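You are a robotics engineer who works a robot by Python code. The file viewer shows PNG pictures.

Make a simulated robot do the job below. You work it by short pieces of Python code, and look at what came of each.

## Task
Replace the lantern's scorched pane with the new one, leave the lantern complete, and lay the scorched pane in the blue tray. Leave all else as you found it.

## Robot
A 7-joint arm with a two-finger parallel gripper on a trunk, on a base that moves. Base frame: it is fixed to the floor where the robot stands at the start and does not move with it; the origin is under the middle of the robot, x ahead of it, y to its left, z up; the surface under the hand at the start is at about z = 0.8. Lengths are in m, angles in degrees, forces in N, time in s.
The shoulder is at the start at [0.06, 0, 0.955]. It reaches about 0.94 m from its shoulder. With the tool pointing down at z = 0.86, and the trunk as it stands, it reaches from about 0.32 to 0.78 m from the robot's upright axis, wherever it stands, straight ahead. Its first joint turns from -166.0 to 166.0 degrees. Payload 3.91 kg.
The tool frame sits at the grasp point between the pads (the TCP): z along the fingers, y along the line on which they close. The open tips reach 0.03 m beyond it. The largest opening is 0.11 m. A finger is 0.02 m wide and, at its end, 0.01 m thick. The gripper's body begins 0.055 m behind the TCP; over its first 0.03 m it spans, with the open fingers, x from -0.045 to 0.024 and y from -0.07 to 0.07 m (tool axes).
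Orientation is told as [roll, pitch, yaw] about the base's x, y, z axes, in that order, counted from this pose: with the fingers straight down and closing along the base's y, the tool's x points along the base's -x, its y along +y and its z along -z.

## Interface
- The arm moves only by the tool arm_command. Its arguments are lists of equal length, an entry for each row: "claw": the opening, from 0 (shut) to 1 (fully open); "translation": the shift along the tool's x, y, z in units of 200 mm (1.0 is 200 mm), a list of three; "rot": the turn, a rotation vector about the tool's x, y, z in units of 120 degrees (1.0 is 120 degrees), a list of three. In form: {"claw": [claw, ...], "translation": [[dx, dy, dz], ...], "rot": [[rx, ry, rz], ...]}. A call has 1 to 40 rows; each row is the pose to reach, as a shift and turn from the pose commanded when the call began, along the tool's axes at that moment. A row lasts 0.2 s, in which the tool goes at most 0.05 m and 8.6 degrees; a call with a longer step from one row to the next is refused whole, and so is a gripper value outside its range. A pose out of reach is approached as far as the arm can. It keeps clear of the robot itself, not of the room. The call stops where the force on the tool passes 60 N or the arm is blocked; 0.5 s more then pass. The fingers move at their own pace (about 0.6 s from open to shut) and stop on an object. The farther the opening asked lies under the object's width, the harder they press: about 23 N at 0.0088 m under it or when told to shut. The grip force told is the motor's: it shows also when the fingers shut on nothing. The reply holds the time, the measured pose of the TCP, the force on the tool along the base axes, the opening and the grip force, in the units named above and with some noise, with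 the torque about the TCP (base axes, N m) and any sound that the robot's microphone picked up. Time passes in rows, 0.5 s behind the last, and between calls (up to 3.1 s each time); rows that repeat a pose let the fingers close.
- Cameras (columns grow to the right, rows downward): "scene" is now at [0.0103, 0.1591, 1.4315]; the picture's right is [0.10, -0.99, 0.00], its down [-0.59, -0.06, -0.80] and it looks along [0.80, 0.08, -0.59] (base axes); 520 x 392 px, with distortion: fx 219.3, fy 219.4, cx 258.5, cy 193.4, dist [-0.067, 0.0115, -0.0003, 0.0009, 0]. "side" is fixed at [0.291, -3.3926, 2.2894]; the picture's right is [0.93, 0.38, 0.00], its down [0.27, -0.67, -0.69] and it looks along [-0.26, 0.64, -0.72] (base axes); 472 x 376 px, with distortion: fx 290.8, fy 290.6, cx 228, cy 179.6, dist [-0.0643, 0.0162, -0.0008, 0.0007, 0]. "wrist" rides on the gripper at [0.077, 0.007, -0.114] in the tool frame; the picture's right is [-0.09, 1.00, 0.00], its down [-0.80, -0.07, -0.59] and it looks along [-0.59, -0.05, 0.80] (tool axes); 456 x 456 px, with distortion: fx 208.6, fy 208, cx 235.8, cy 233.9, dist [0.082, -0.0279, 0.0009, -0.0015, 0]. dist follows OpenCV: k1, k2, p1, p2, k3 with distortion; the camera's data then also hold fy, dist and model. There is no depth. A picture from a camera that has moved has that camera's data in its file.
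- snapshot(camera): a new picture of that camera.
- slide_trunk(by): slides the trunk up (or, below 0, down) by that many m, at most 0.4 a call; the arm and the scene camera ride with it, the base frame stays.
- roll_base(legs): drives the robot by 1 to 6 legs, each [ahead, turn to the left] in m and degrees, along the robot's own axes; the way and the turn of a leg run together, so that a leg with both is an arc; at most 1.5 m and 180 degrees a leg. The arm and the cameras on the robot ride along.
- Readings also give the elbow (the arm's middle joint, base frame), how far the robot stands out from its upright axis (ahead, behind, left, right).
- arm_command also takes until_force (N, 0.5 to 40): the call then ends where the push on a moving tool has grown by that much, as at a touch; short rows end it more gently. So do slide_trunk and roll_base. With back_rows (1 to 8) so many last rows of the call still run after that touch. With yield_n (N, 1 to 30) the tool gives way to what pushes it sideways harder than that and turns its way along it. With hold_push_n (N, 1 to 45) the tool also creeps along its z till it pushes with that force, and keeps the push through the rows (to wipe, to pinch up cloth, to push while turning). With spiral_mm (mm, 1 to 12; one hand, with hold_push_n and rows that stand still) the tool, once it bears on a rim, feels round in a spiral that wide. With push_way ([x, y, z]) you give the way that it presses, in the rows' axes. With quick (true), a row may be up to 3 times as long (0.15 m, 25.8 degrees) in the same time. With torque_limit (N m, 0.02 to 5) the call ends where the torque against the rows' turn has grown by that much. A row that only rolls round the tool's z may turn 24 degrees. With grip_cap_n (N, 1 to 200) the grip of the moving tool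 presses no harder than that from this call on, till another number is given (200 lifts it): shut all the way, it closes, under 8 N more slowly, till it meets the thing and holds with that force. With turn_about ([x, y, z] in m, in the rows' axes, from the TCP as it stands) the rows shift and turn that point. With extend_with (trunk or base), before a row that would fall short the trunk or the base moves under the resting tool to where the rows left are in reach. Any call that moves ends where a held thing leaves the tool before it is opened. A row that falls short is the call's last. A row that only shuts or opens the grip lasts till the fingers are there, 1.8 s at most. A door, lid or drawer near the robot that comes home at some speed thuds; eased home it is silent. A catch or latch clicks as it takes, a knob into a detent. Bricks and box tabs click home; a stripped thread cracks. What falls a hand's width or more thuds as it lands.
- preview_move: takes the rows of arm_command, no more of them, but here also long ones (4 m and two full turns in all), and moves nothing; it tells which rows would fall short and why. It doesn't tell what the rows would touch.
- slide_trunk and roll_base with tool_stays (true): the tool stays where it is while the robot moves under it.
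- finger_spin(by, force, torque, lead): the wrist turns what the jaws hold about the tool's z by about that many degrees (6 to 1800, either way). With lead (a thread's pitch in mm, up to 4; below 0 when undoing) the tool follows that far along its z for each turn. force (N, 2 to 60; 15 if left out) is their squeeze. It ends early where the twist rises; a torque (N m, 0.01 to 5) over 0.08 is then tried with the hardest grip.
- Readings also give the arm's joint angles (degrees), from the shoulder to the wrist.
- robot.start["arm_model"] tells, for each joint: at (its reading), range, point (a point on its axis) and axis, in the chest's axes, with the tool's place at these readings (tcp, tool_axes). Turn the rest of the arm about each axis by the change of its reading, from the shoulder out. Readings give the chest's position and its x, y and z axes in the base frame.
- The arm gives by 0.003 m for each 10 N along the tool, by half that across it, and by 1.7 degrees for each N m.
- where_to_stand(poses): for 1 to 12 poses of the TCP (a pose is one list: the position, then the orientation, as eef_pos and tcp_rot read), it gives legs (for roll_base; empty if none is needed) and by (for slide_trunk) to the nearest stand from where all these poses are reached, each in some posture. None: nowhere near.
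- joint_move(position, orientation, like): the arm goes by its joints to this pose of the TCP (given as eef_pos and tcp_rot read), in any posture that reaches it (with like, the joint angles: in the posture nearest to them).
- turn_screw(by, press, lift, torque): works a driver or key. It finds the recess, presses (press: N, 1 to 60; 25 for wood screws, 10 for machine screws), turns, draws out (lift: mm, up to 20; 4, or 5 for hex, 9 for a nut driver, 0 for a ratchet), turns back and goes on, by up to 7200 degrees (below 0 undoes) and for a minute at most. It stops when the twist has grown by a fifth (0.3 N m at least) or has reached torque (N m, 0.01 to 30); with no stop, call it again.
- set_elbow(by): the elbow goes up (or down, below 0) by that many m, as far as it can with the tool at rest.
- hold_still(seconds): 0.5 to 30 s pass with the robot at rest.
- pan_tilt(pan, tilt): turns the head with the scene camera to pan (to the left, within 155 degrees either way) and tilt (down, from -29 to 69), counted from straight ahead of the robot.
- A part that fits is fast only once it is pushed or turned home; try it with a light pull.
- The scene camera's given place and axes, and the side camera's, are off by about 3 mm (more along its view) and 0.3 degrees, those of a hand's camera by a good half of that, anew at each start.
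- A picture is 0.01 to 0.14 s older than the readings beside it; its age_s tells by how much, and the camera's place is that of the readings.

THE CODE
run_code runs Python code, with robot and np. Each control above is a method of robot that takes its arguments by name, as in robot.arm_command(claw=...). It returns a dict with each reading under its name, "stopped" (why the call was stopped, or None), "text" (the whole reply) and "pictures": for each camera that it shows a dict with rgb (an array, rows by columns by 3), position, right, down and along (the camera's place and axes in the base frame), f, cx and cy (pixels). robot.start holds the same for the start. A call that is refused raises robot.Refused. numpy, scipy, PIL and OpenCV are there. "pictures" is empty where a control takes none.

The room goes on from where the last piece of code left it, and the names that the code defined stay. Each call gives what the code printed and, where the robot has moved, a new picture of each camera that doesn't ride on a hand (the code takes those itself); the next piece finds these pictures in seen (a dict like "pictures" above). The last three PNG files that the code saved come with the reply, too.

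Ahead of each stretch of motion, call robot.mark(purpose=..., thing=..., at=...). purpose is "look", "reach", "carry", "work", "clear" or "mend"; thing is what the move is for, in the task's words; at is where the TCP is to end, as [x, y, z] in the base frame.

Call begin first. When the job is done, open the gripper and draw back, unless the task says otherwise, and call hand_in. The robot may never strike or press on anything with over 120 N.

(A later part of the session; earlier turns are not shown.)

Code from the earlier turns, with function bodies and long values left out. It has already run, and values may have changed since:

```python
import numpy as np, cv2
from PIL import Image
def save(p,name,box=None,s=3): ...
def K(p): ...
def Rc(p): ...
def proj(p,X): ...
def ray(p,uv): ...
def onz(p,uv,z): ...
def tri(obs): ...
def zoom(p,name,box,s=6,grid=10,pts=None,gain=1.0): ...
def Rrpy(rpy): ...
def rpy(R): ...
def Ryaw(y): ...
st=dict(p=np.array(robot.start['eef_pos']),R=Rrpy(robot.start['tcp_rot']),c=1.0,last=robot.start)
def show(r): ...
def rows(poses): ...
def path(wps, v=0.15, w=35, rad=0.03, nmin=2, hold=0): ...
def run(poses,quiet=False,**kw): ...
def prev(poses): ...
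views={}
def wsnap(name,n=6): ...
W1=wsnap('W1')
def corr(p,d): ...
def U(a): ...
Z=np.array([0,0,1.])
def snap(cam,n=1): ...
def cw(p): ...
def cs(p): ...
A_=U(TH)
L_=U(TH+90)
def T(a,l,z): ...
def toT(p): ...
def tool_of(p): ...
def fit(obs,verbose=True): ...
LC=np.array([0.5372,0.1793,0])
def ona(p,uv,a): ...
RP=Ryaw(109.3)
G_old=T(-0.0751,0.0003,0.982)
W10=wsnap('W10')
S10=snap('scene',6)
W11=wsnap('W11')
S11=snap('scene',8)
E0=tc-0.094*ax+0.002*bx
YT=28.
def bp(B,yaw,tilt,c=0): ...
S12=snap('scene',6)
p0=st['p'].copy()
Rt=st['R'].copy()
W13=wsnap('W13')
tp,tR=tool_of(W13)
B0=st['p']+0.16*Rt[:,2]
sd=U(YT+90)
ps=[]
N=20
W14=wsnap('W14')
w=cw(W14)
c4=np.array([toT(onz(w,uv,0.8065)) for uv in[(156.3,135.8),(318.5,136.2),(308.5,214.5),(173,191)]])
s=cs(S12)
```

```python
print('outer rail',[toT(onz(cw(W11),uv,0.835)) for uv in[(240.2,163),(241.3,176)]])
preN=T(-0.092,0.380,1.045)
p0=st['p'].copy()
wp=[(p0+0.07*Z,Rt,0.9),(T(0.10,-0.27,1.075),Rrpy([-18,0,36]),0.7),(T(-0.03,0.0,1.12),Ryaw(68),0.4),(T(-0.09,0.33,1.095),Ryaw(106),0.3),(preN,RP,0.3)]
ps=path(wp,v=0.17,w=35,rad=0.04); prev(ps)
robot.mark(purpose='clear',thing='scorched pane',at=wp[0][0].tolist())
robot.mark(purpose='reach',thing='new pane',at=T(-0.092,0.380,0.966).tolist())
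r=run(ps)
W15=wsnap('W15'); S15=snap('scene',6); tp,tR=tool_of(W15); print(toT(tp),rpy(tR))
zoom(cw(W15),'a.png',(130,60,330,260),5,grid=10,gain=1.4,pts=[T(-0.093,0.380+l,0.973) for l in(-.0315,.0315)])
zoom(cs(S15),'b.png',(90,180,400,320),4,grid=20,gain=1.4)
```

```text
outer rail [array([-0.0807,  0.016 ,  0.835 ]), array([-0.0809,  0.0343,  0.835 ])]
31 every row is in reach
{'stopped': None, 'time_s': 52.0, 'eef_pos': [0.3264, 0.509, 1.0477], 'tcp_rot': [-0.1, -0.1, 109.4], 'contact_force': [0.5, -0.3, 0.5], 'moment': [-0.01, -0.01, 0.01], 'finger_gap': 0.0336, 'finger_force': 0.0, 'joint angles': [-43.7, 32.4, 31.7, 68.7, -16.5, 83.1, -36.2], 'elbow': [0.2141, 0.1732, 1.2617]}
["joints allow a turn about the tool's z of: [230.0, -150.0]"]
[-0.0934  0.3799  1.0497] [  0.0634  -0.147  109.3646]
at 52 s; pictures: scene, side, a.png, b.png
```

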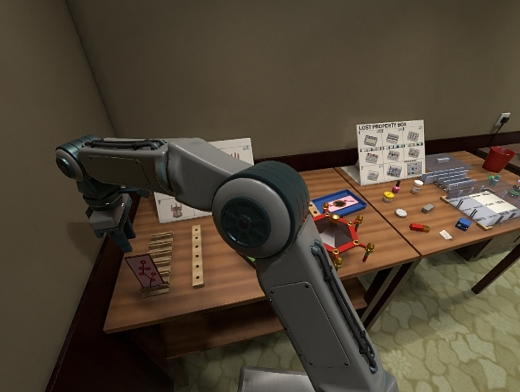

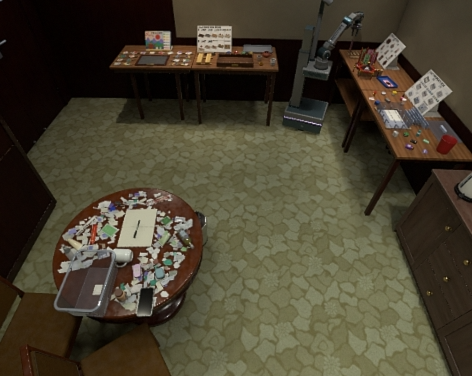

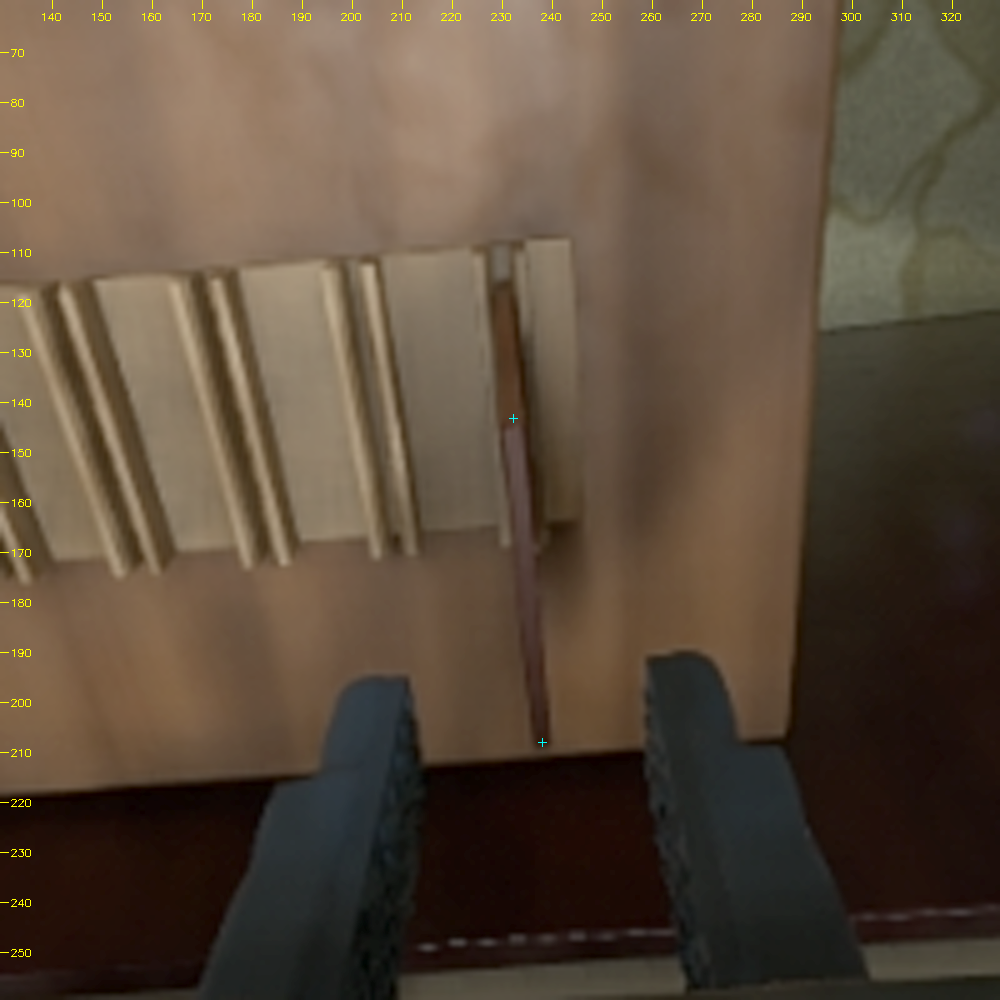

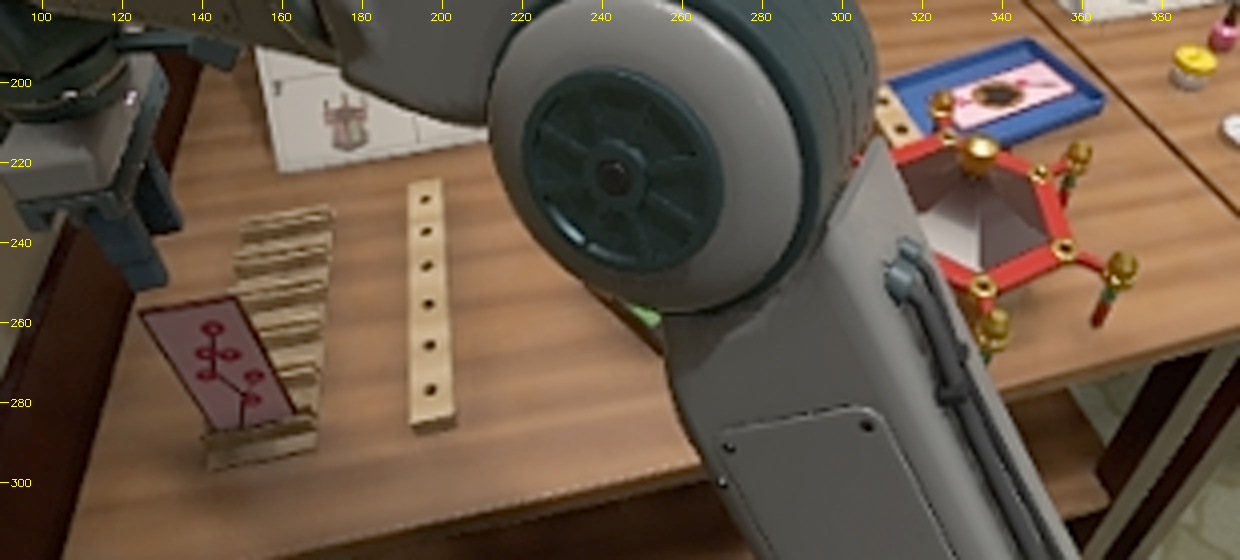

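```python
w=cw(W15); s=cs(S15)
for a,b in[((123.8,257.7),(238.2,208.5)),((148.9,253.7),(232.3,144.7))]:
    x,e=tri([(s,a),(w,b)]); print(toT(x),e,toT(onz(w,b,0.972)))
print('foot',toT(onz(w,(230.2,116),0.806)),'rails',[toT(onz(w,uv,0.83)) for uv in[(225.8,110),(233.6,109.5),(230.6,168),(237.3,168)]])
G_new=T(-0.0917,0.3808,0.9635)
robot.mark(purpose='reach',thing='new pane',at=G_new.tolist())
r=run(path([(G_new,RP,0.22)],v=0.08)+[(G_new,RP,c) for c in(0.15,0.08,0.03,0,0,0)])
W16=wsnap('W16'); tp,tR=tool_of(W16); print(toT(tp),rpy(tR))
def side_by(ps,name,box,s,gain=1.5):
    ims=[]
    for p in ps:
        zoom(p,'tmp.png',box,s,grid=10,gain=gain); ims.append(np.array(Image.open('tmp.png')))
    import os; os.remove('tmp.png'); Image.fromarray(np.hstack(ims)).save(name)
side_by([W13,W16],'a.png',(195,105,275,265),6)
```

```text
[-0.0931  0.4123  0.9724] [array([-0., -0.]), array([-0. , -0.1])] [-0.0931  0.4126  0.972 ]
[-0.0929  0.3499  0.9713] [array([-0.1,  0. ]), array([-0.1, -0.3])] [-0.093   0.3499  0.972 ]
foot [-0.0879  0.3507  0.806 ] rails [array([-0.0835,  0.3402,  0.83  ]), array([-0.0941,  0.3405,  0.83  ]), array([-0.0819,  0.4186,  0.83  ]), array([-0.0926,  0.4196,  0.83  ])]
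{'stopped': None, 'time_s': 61.1, 'eef_pos': [0.3263, 0.5102, 0.9647], 'tcp_rot': [-0.1, 0.1, 109.4], 'contact_force': [1.1, 0.7, 0.2], 'moment': [0.06, -0.14, 0.01], 'finger_gap': 0.0042, 'finger_force': 3.5, 'joint angles': [-43.1, 34.8, 30.5, 78.7, -18.0, 71.2, -34.5], 'elbow': [0.2228, 0.1816, 1.2484]}
['mean force: [0.87, 0.28, -0.06]', "joints allow a turn about the tool's z of: [250.0, -160.0]"]
[-0.092   0.3804  0.966 ] [ -0.1803  -0.052  109.3487]
at 61 s; pictures: scene, side, a.png
```

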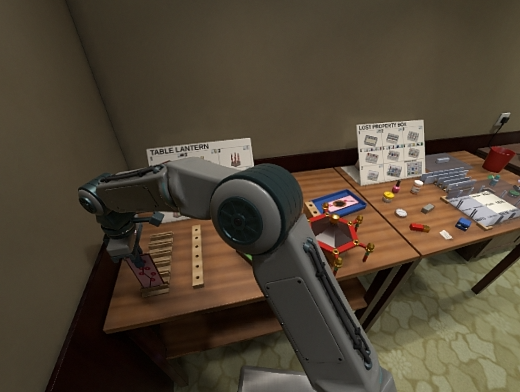

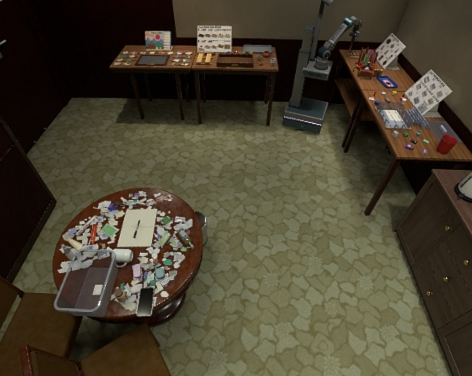

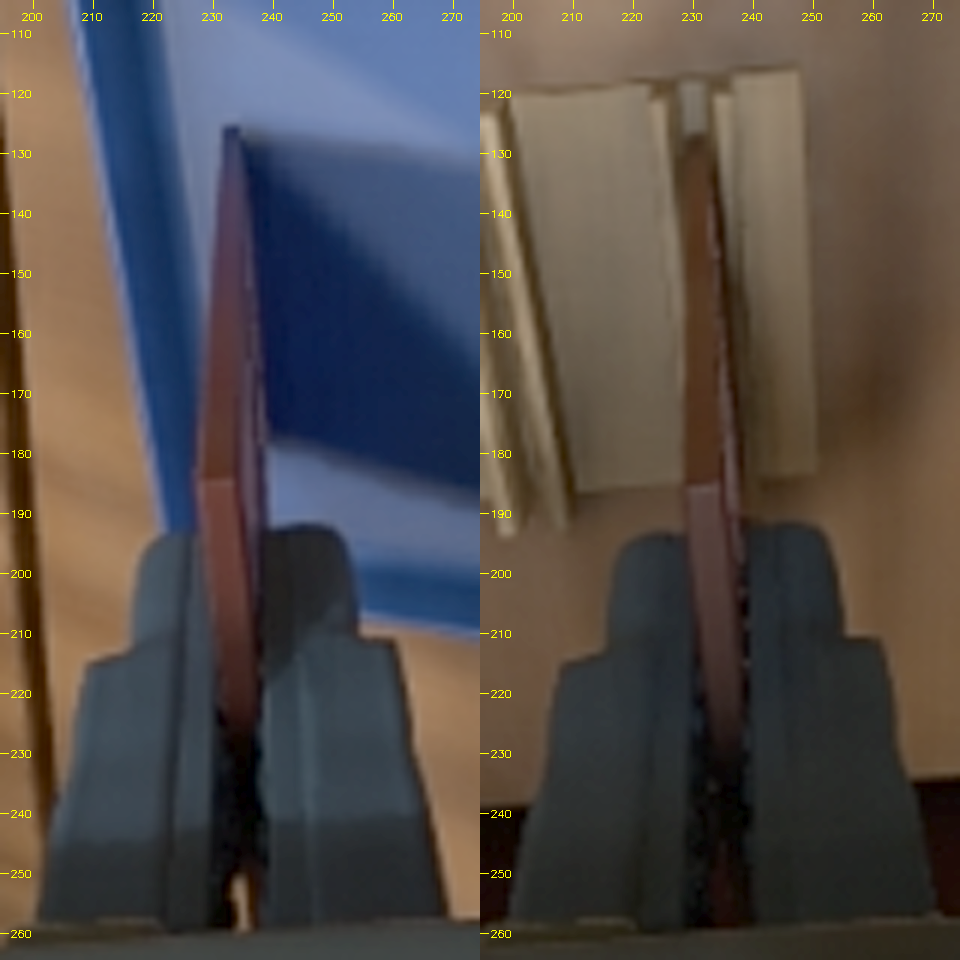

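```python
G_new2=G_new+0.0036*A_
r=run([(G_new+0.0018*A_,RP,0),(G_new2,RP,0),(G_new2,RP,0),(G_new2,RP,0)])
W16=wsnap('W16'); tp,tR=tool_of(W16); print(toT(tp),rpy(tR))
side_by([W13,W16],'a.png',(195,105,275,265),6)
```

```text
{'stopped': None, 'time_s': 62.0, 'eef_pos': [0.3286, 0.5096, 0.9644], 'tcp_rot': [0.0, 0.0, 109.3], 'contact_force': [0.7, 0.8, 0.0], 'moment': [0.02, -0.06, 0.0], 'finger_gap': 0.004, 'finger_force': 2.4, 'joint angles': [-43.0, 35.2, 30.5, 78.2, -18.0, 71.4, -34.8], 'elbow': [0.2251, 0.1842, 1.244]}
['mean force: [0.24, 0.33, -0.07]', "joints allow a turn about the tool's z of: [250.0, -160.0]"]
[-0.0896  0.3795  0.9656] [ -0.0407   0.0721 109.4497]
at 62 s; pictures: scene, side, a.png
```

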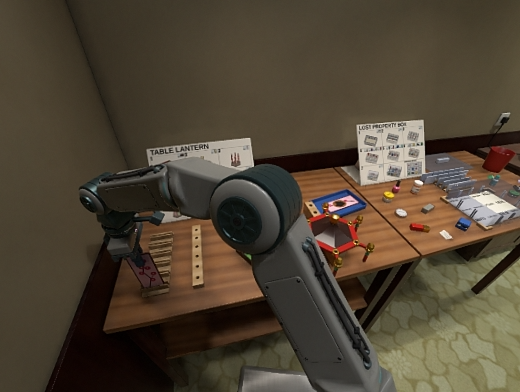

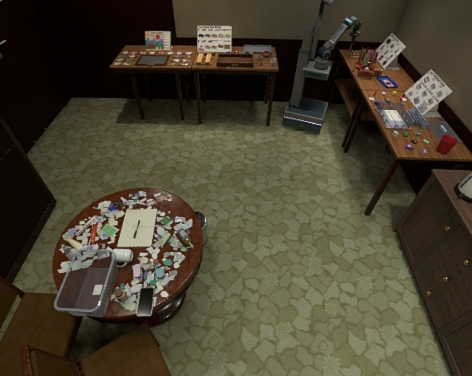

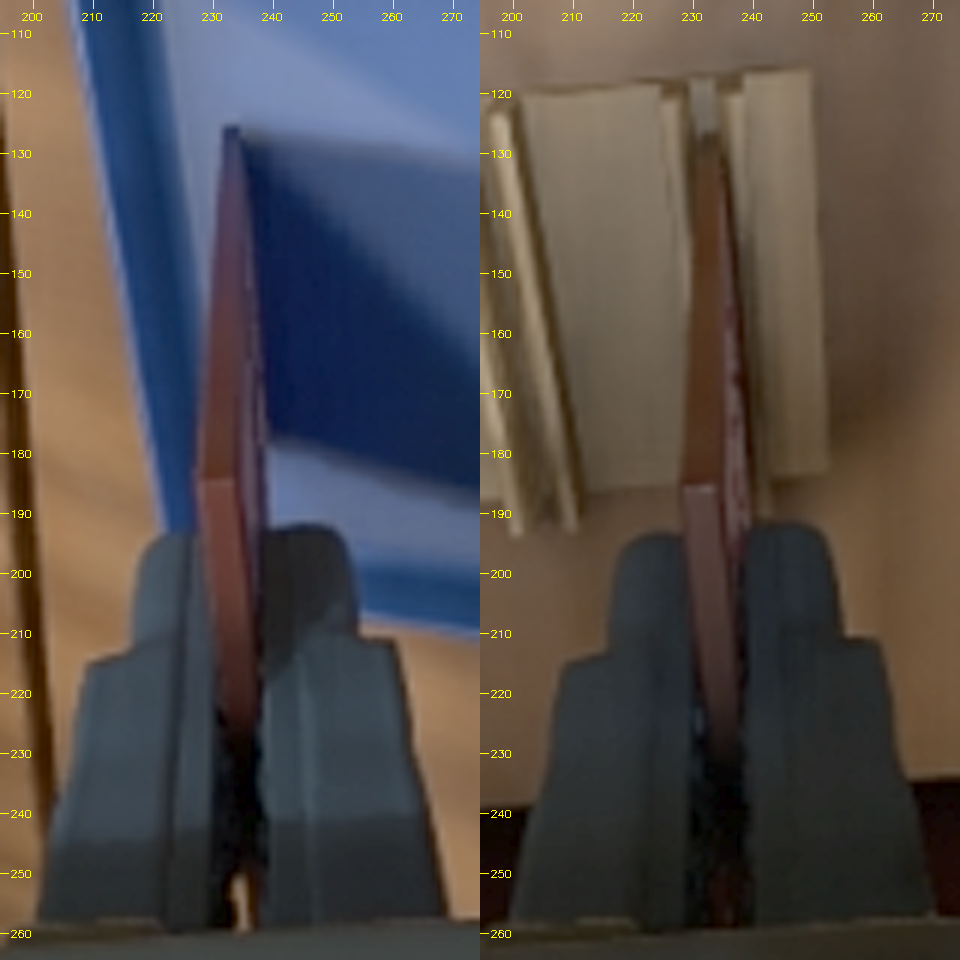

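```python
robot.mark(purpose='mend',thing='new pane',at=G_new2.tolist())
G_new2=G_new2+0.0005*A_+0.0005*L_
r=run([(G_new2,RP,0.1),(G_new2,RP,0),(G_new2,RP,0)])
W16=wsnap('W16'); tp,tR=tool_of(W16); print(toT(tp),rpy(tR))
side_by([W13,W16],'a.png',(195,105,275,265),6)
```

```text
{'stopped': None, 'time_s': 63.3, 'eef_pos': [0.3285, 0.513, 0.9651], 'tcp_rot': [0.0, 0.0, 109.3], 'contact_force': [0.1, -0.8, 0.5], 'moment': [-0.01, 0.01, -0.02], 'finger_gap': 0.0033, 'finger_force': 22.6, 'joint angles': [-43.2, 35.4, 30.5, 77.7, -18.1, 71.7, -34.7], 'elbow': [0.2259, 0.1822, 1.245]}
['mean force: [0.17, -0.46, 0.79]', "joints allow a turn about the tool's z of: [250.0, -160.0]"]
[-0.0881  0.3806  0.966 ] [  0.05     0.0493 109.384 ]
at 63 s; pictures: scene, side, a.png
```

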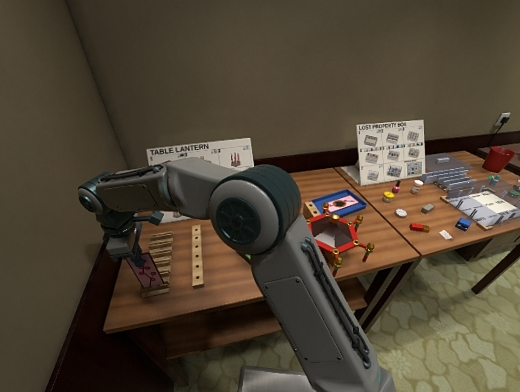

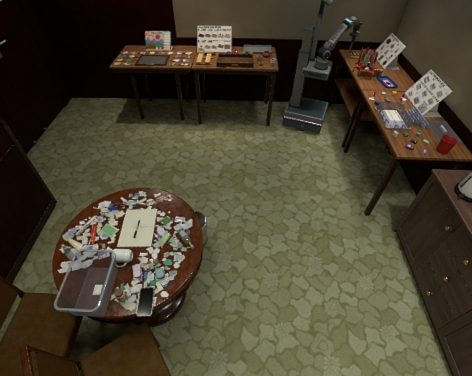

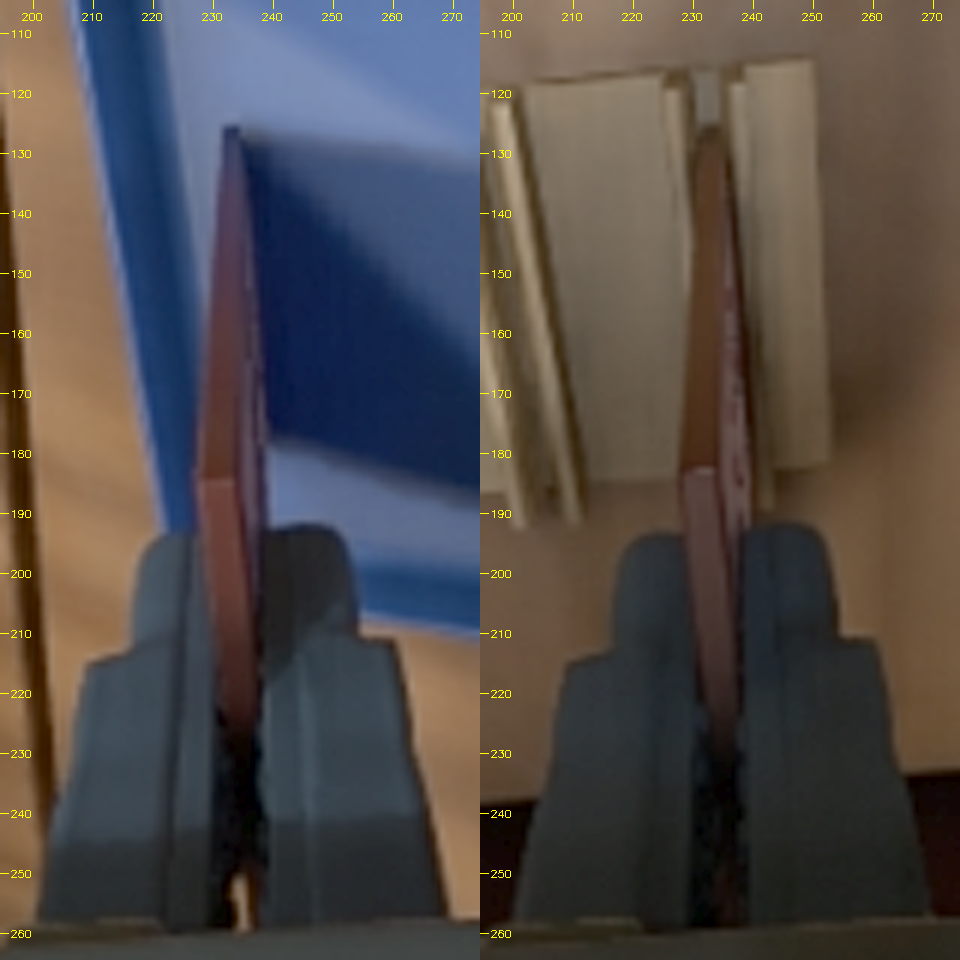

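```python
off=np.array([0,0,-0.0015])
AB=T(-0.0751,0.0,1.18)+off
robot.mark(purpose='carry',thing='new pane',at=(G_old).tolist())
wp=[(G_new2+0.065*Z,RP,0),(T(-0.083,0.19,1.195),RP,0),(T(-0.0751,0.0,1.215),RP,0),(AB,RP,0)]
ps=path(wp[:1],v=0.06)
ps=path(wp,v=0.12,rad=0.025); prev(ps)
r=run(ps)
W17=wsnap('W17'); S17=snap('scene',6); tp,tR=tool_of(W17); print(toT(tp),rpy(tR),toT(tp+0.16*tR[:,2]))
zoom(cw(W17),'a.png',(180,70,290,230),7,grid=10,gain=1.5,pts=[T(-0.0754,l,0.992) for l in(-.0425,.0425)]+[tp+tR@np.array([x,0,0.16]) for x in(-.0315,.0315)])
zoom(cs(S17),'b.png',(235,150,315,280),8,grid=10,gain=1.4)
```

```text
26 every row is in reach
{'stopped': None, 'time_s': 69.0, 'eef_pos': [0.4668, 0.1554, 1.1818], 'tcp_rot': [0.0, 0.0, 109.3], 'contact_force': [0.1, 0.0, 0.4], 'moment': [-0.01, -0.02, 0.04], 'finger_gap': 0.0033, 'finger_force': 23.3, 'joint angles': [-2.6, 8.2, 21.4, 78.5, -3.0, 93.8, -85.8], 'elbow': [0.1451, 0.019, 1.3256]}
["joints allow a turn about the tool's z of: [260.0, -90.0]"]
[-0.0761 -0.0021  1.1828] [ -0.0392  -0.0138 109.419 ] [-0.076  -0.0021  1.0228]
at 69 s; pictures: scene, side, a.png, b.png
```

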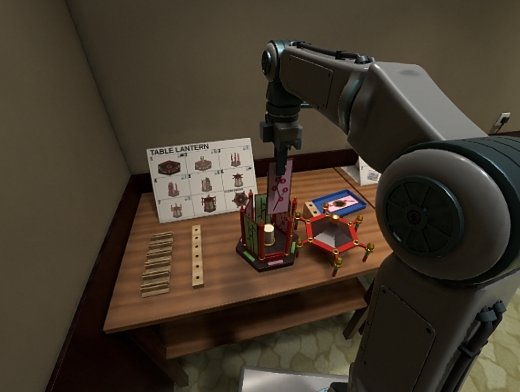

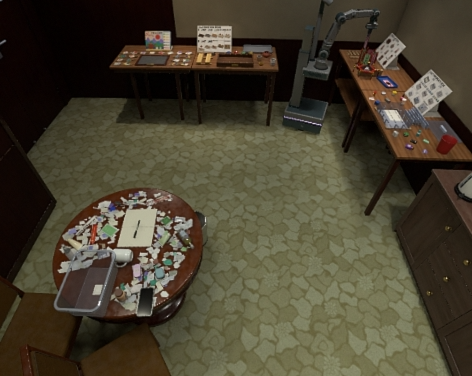

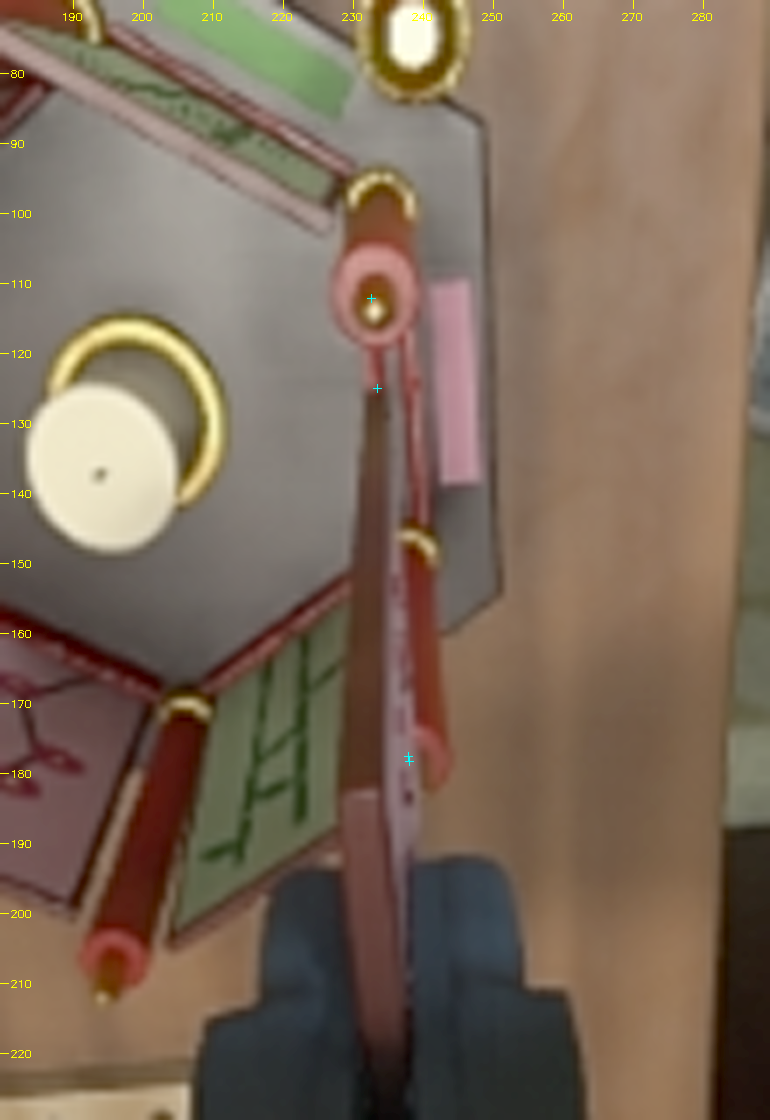

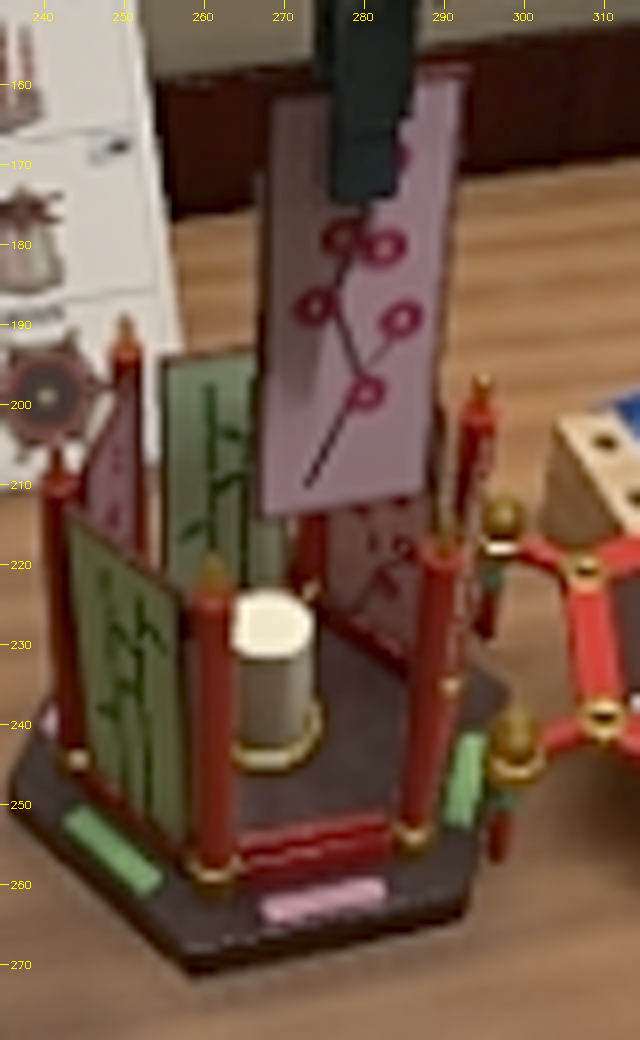

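```python
r=run(path([(T(-0.0751,0.0014,1.168),RP,0),(T(-0.0751,0.0014,1.138),RP,0)],v=0.03,rad=0.004),until_force=3)
if not r['stopped']:
    r=run(path([(T(-0.0746,-0.0003,1.003),RP,0)],v=0.07))
W18=wsnap('W18'); S18=snap('scene',8); tp,tR=tool_of(W18); print(toT(tp),rpy(tR),toT(tp+0.16*tR[:,2]))
side_by([W10,W18,W11],'a.png',(205,85,270,220),7,1.7)
side_by([S10,S18,S11],'b.png',(255,215,295,270),12,1.6)
```

```text
{'stopped': None, 'time_s': 71.5, 'eef_pos': [0.4664, 0.1562, 1.1392], 'tcp_rot': [-0.1, 0.0, 109.3], 'contact_force': [-0.1, 0.5, -0.3], 'moment': [0.0, 0.0, 0.0], 'finger_gap': 0.0033, 'finger_force': 22.8, 'joint angles': [-2.4, 7.3, 21.2, 86.6, -2.7, 86.5, -85.8], 'elbow': [0.1439, 0.0162, 1.327]}
["joints allow a turn about the tool's z of: [260.0, -90.0]"]
{'stopped': None, 'time_s': 74.6, 'eef_pos': [0.4673, 0.1539, 1.0053], 'tcp_rot': [0.0, -0.1, 109.3], 'contact_force': [-1.0, 0.1, -0.8], 'moment': [0.02, 0.05, 0.03], 'finger_gap': 0.0033, 'finger_force': 22.9, 'joint angles': [-2.4, 10.3, 20.7, 105.3, -3.9, 65.0, -85.1], 'elbow': [0.1626, 0.0202, 1.3221]}
["joints allow a turn about the tool's z of: [260.0, -90.0]"]
[-0.075  -0.0029  1.0059] [ -0.0179  -0.1566 109.3691] [-0.0749 -0.0025  0.8459]
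at 75 s; pictures: scene, side, a.png, b.png
```

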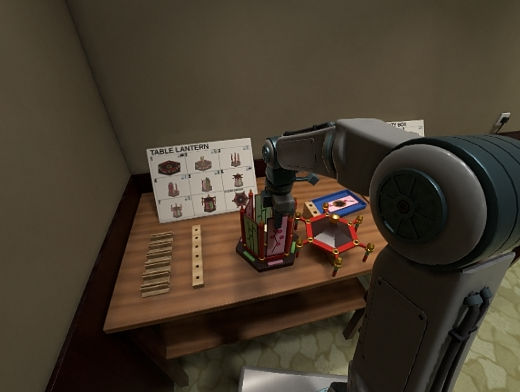

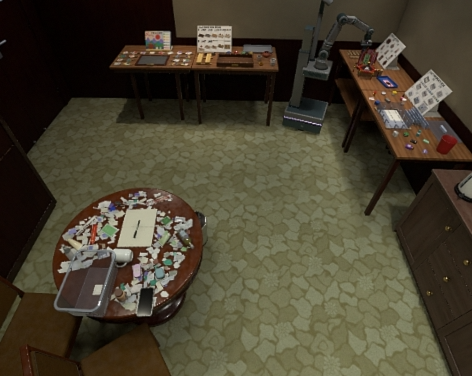

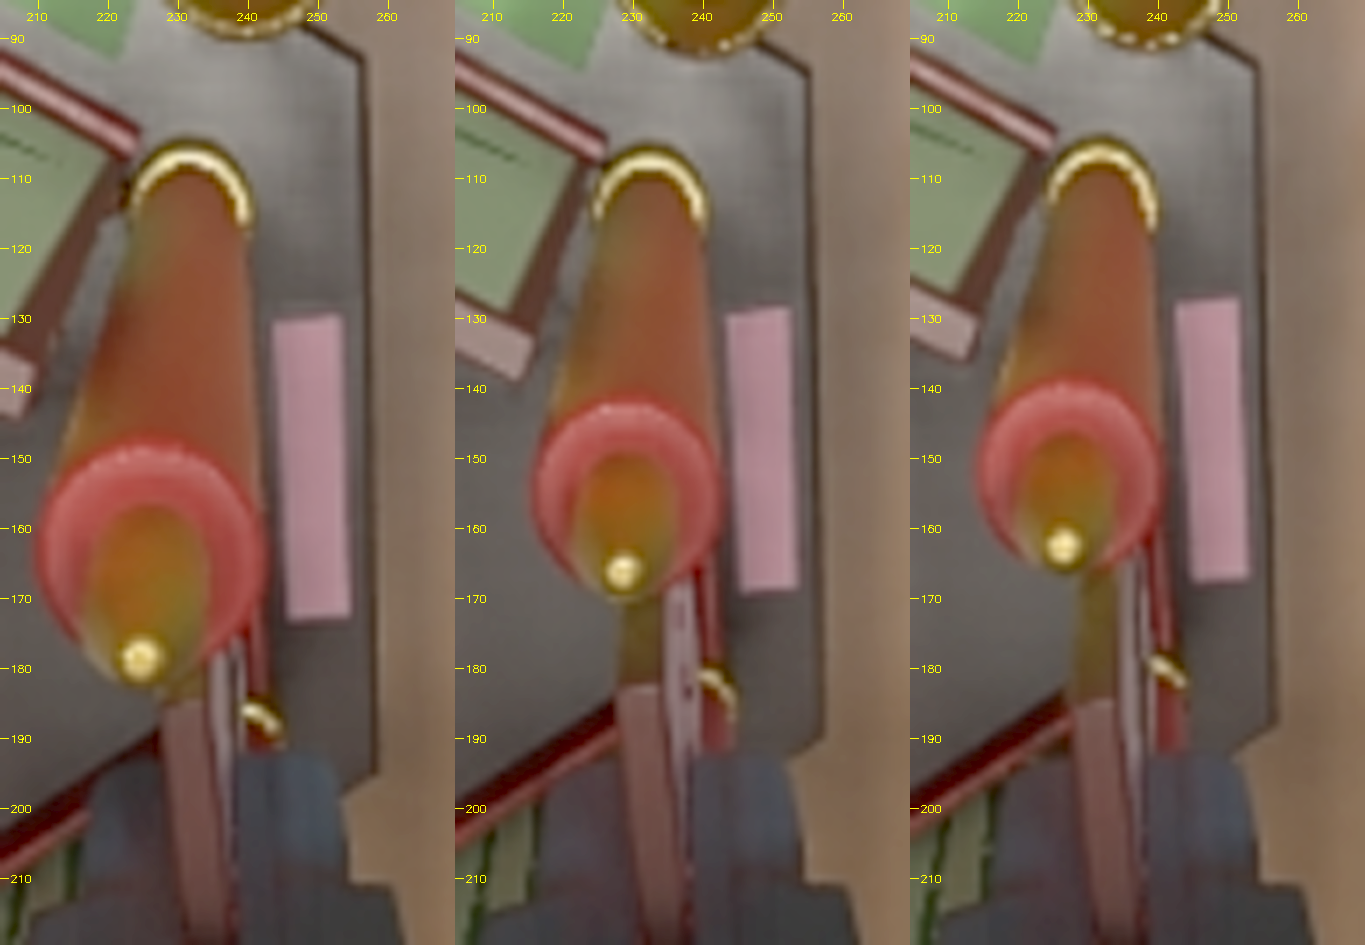

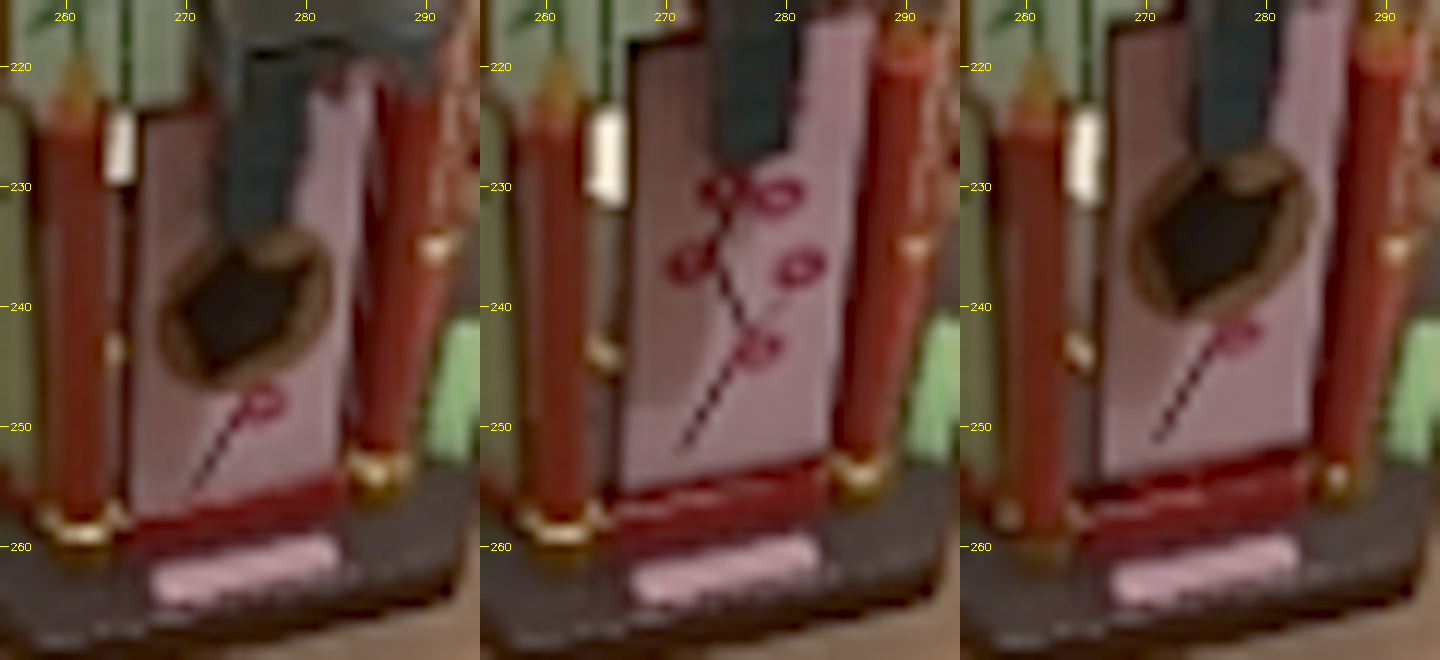

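```python
p1=st['p']+0.0038*L_-0.0006*A_-0.004*Z
r=run(path([(p1,RP,0)],v=0.02))
W19=wsnap('W19'); S19=snap('scene',8); tp,tR=tool_of(W19); print(toT(tp),rpy(tR),toT(tp+0.16*tR[:,2]))
tp0,tR0=tool_of(W10); print('old in slot',toT(tp0+0.16*tR0[:,2]))
side_by([W10,W19],'a.png',(205,85,270,220),7,1.7)
side_by([S10,S19],'b.png',(255,215,295,270),12,1.6)
```

```text
{'stopped': None, 'time_s': 75.6, 'eef_pos': [0.4636, 0.1575, 1.0006], 'tcp_rot': [-0.1, 0.2, 109.4], 'contact_force': [0.2, -0.3, -0.3], 'moment': [-0.1, -0.02, 0.0], 'finger_gap': 0.0033, 'finger_force': 23.2, 'joint angles': [-2.9, 10.4, 20.9, 105.9, -4.3, 64.4, -84.0], 'elbow': [0.1601, 0.0174, 1.322]}
["joints allow a turn about the tool's z of: [260.0, -90.0]"]
[-0.0757  0.0023  1.0021] [ -0.1225   0.1151 109.443 ] [-0.0754  0.002   0.8421]
old in slot [-0.076   0.0022  0.8215]
at 76 s; pictures: scene, side, a.png, b.png
```

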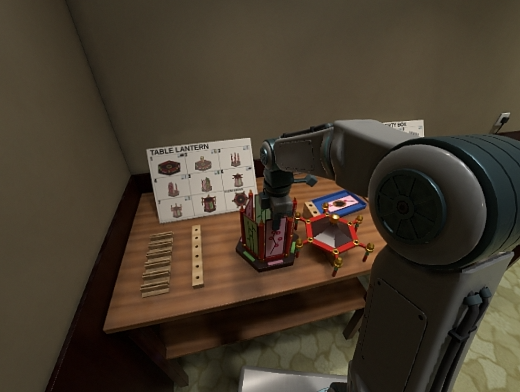

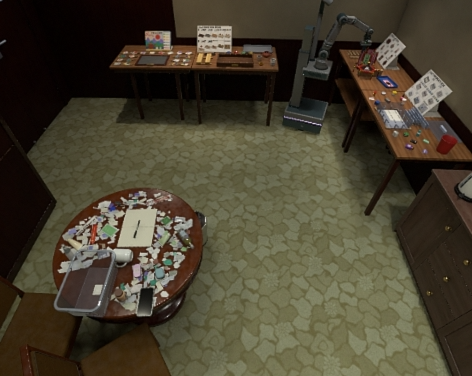

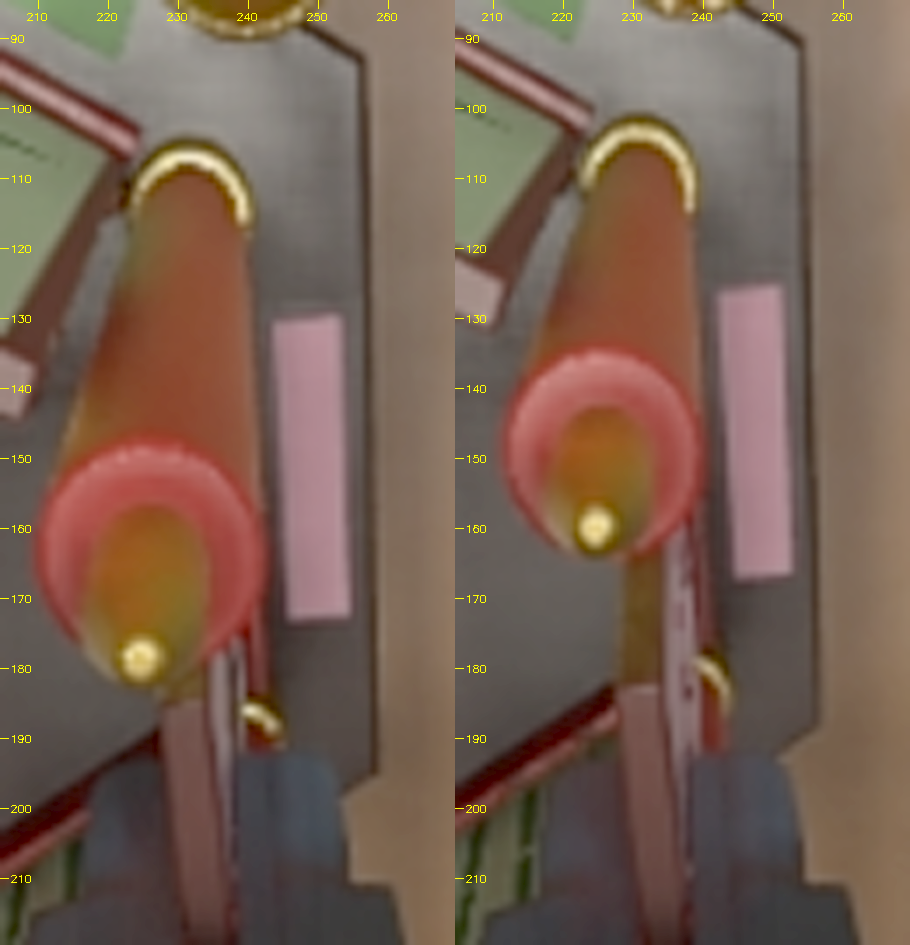

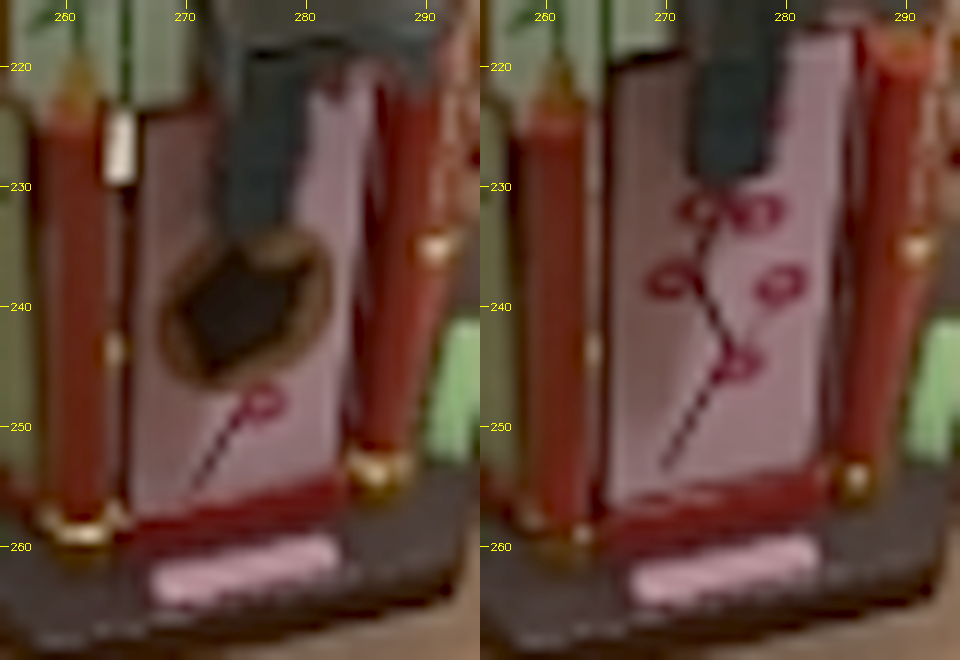

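```python
def ortho(p,z,a0,a1,l0,l1,res=0.0004):
    aa,ll=np.meshgrid(np.arange(a0,a1,res),np.arange(l0,l1,res),indexing='ij')
    P=LC+aa[...,None]*A_+ll[...,None]*L_+z*Z
    uv=proj(p,P.reshape(-1,3)).reshape(*aa.shape,2).astype(np.float32)
    return cv2.remap(p['rgb'],uv[...,0],uv[...,1],cv2.INTER_CUBIC)
def shift(p,q,z,box,res=0.0002):
    a=cv2.cvtColor(ortho(p,z,*box,res),cv2.COLOR_RGB2GRAY).astype(np.float32); b=cv2.cvtColor(ortho(q,z,*box,res),cv2.COLOR_RGB2GRAY).astype(np.float32)
    m=30; c=cv2.matchTemplate(b,a[m:-m,m:-m],cv2.TM_CCOEFF_NORMED); _,mx,_,loc=cv2.minMaxLoc(c)
    return np.array([loc[1]-m,loc[0]-m])*res,round(mx,3)
for n in('W9','W11','W17','W18','W19'):
    p=cw(views[n]); tp,tR=tool_of(views[n])
    d1=shift(cw(W10),p,0.8235,(-0.112,-0.079,-0.04,0.04)); d2=shift(cw(W10),p,0.8235,(-0.085,-0.02,-0.105,-0.06)); d3=shift(cw(W10),p,0.992,(-0.092,-0.060,-0.06,-0.036))
    print(n,d1,d2,d3,'foot',toT(tp+0.16*tR[:,2]),'corrected',toT(tp+0.16*tR[:,2])[:2]-d1[0])
im=np.hstack([ortho(cw(views[n]),0.834,-0.11,-0.05,-0.07,0.07,0.0002).transpose(1,0,2) for n in('W9','W10','W17','W19')])
Image.fromarray((255*(im/255.)**0.6).astype(np.uint8)).save('a.png')
```

```text
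W9 (array([ 0.    , -0.0008]), 0.976) (array([-0.001,  0.   ]), 0.909) (array([ 0.0004, -0.0004]), 0.668) foot [-0.0747 -0.0011  0.9072] corrected [-0.0747 -0.0003]
W11 (array([ 0.    , -0.0008]), 0.989) (array([-0.0002, -0.0008]), 0.948) (array([ 0.0004, -0.0006]), 0.886) foot [-0.0764 -0.0013  0.8504] corrected [-0.0764 -0.0005]
W17 (array([-0.0008, -0.002 ]), 0.952) (array([-0.0022, -0.001 ]), 0.823) (array([-0.0014, -0.0012]), 0.441) foot [-0.076  -0.0021  1.0228] corrected [-0.0752 -0.0001]
W18 (array([ 0.001 , -0.0014]), 0.989) (array([ 0.0004, -0.0012]), 0.947) (array([ 0.0014, -0.0014]), 0.947) foot [-0.0749 -0.0025  0.8459] corrected [-0.0759 -0.0011]
W19 (array([ 0.0016, -0.0014]), 0.988) (array([ 0.002 , -0.0016]), 0.96) (array([ 0.0016, -0.0008]), 0.86) foot [-0.0754  0.002   0.8421] corrected [-0.077   0.0034]
at 76 s; pictures: a.png
```

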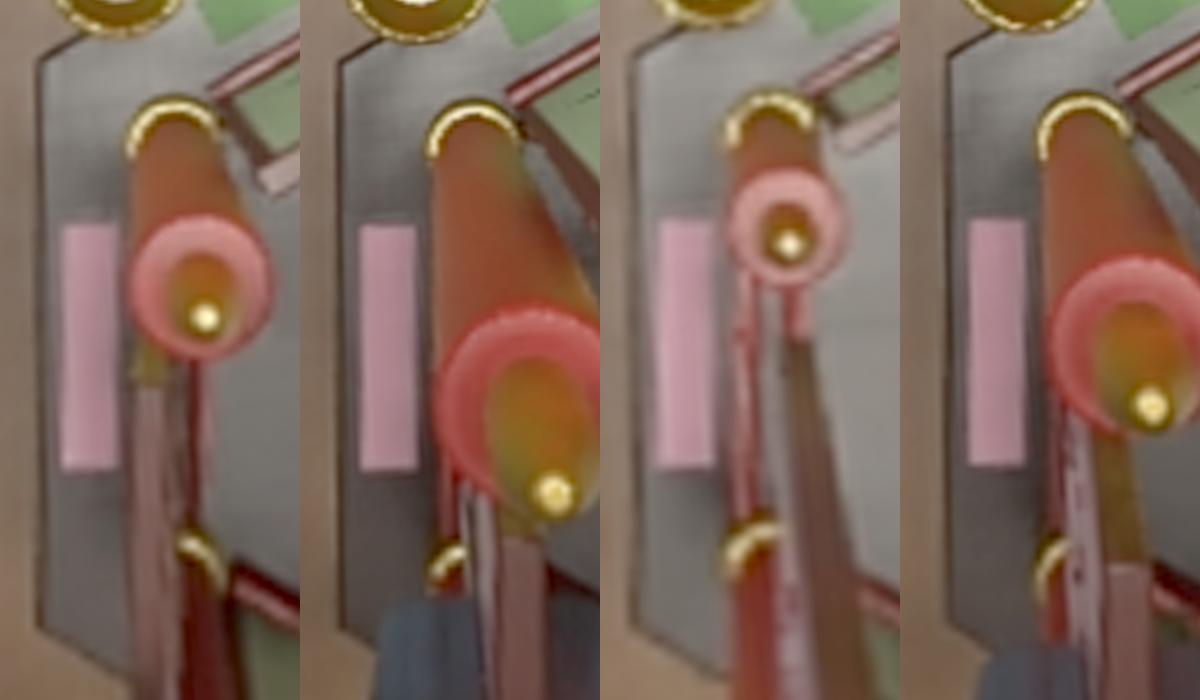

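```python
p0=st['p'].copy(); p1=p0+0.0012*A_-0.0012*L_
robot.mark(purpose='carry',thing='new pane',at=[p1[0],p1[1],0.982])
ps=[(p0+(p1-p0)*.6-0.0005*Z,RP,0),(p1-0.001*Z,RP,0)]+[(p1-(0.001+0.002*k)*Z,RP,0) for k in range(1,13)]
r=run(ps,until_force=2.5)
W20=wsnap('W20'); S20=snap('scene',8); tp,tR=tool_of(W20); d1=shift(cw(W10),cw(W20),0.8235,(-0.112,-0.079,-0.04,0.04)); print(toT(tp),rpy(tR),toT(tp+0.16*tR[:,2]),d1)
side_by([W10,W20],'a.png',(205,85,270,220),7,1.7)
side_by([S10,S20],'b.png',(255,215,295,270),12,1.6)
```

```text
{'stopped': "stopped in row 12: the force on the tool changed by as much as was asked; the commanded pose now lies on the row's line, as far along as the tool got", 'time_s': 78.5, 'eef_pos': [0.4667, 0.1568, 0.9842], 'tcp_rot': [0.0, 0.0, 109.4], 'contact_force': [0.1, -0.6, 0.8], 'moment': [-0.03, 0.01, 0.02], 'finger_gap': 0.0033, 'finger_force': 22.8, 'joint angles': [-2.9, 11.7, 20.7, 107.3, -4.7, 61.9, -84.0], 'elbow': [0.1725, 0.0194, 1.3186]}
["joints allow a turn about the tool's z of: [260.0, -90.0]", "stopped in row 12: the force on the tool changed by as much as was asked; the commanded pose now lies on the row's line, as far along as the tool got"]
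[-0.0746 -0.0005  0.9842] [  0.0716   0.0113 109.4279] [-0.0748 -0.0005  0.8242] (array([ 0.0002, -0.002 ]), 0.985)
at 79 s; pictures: scene, side, a.png, b.png
```

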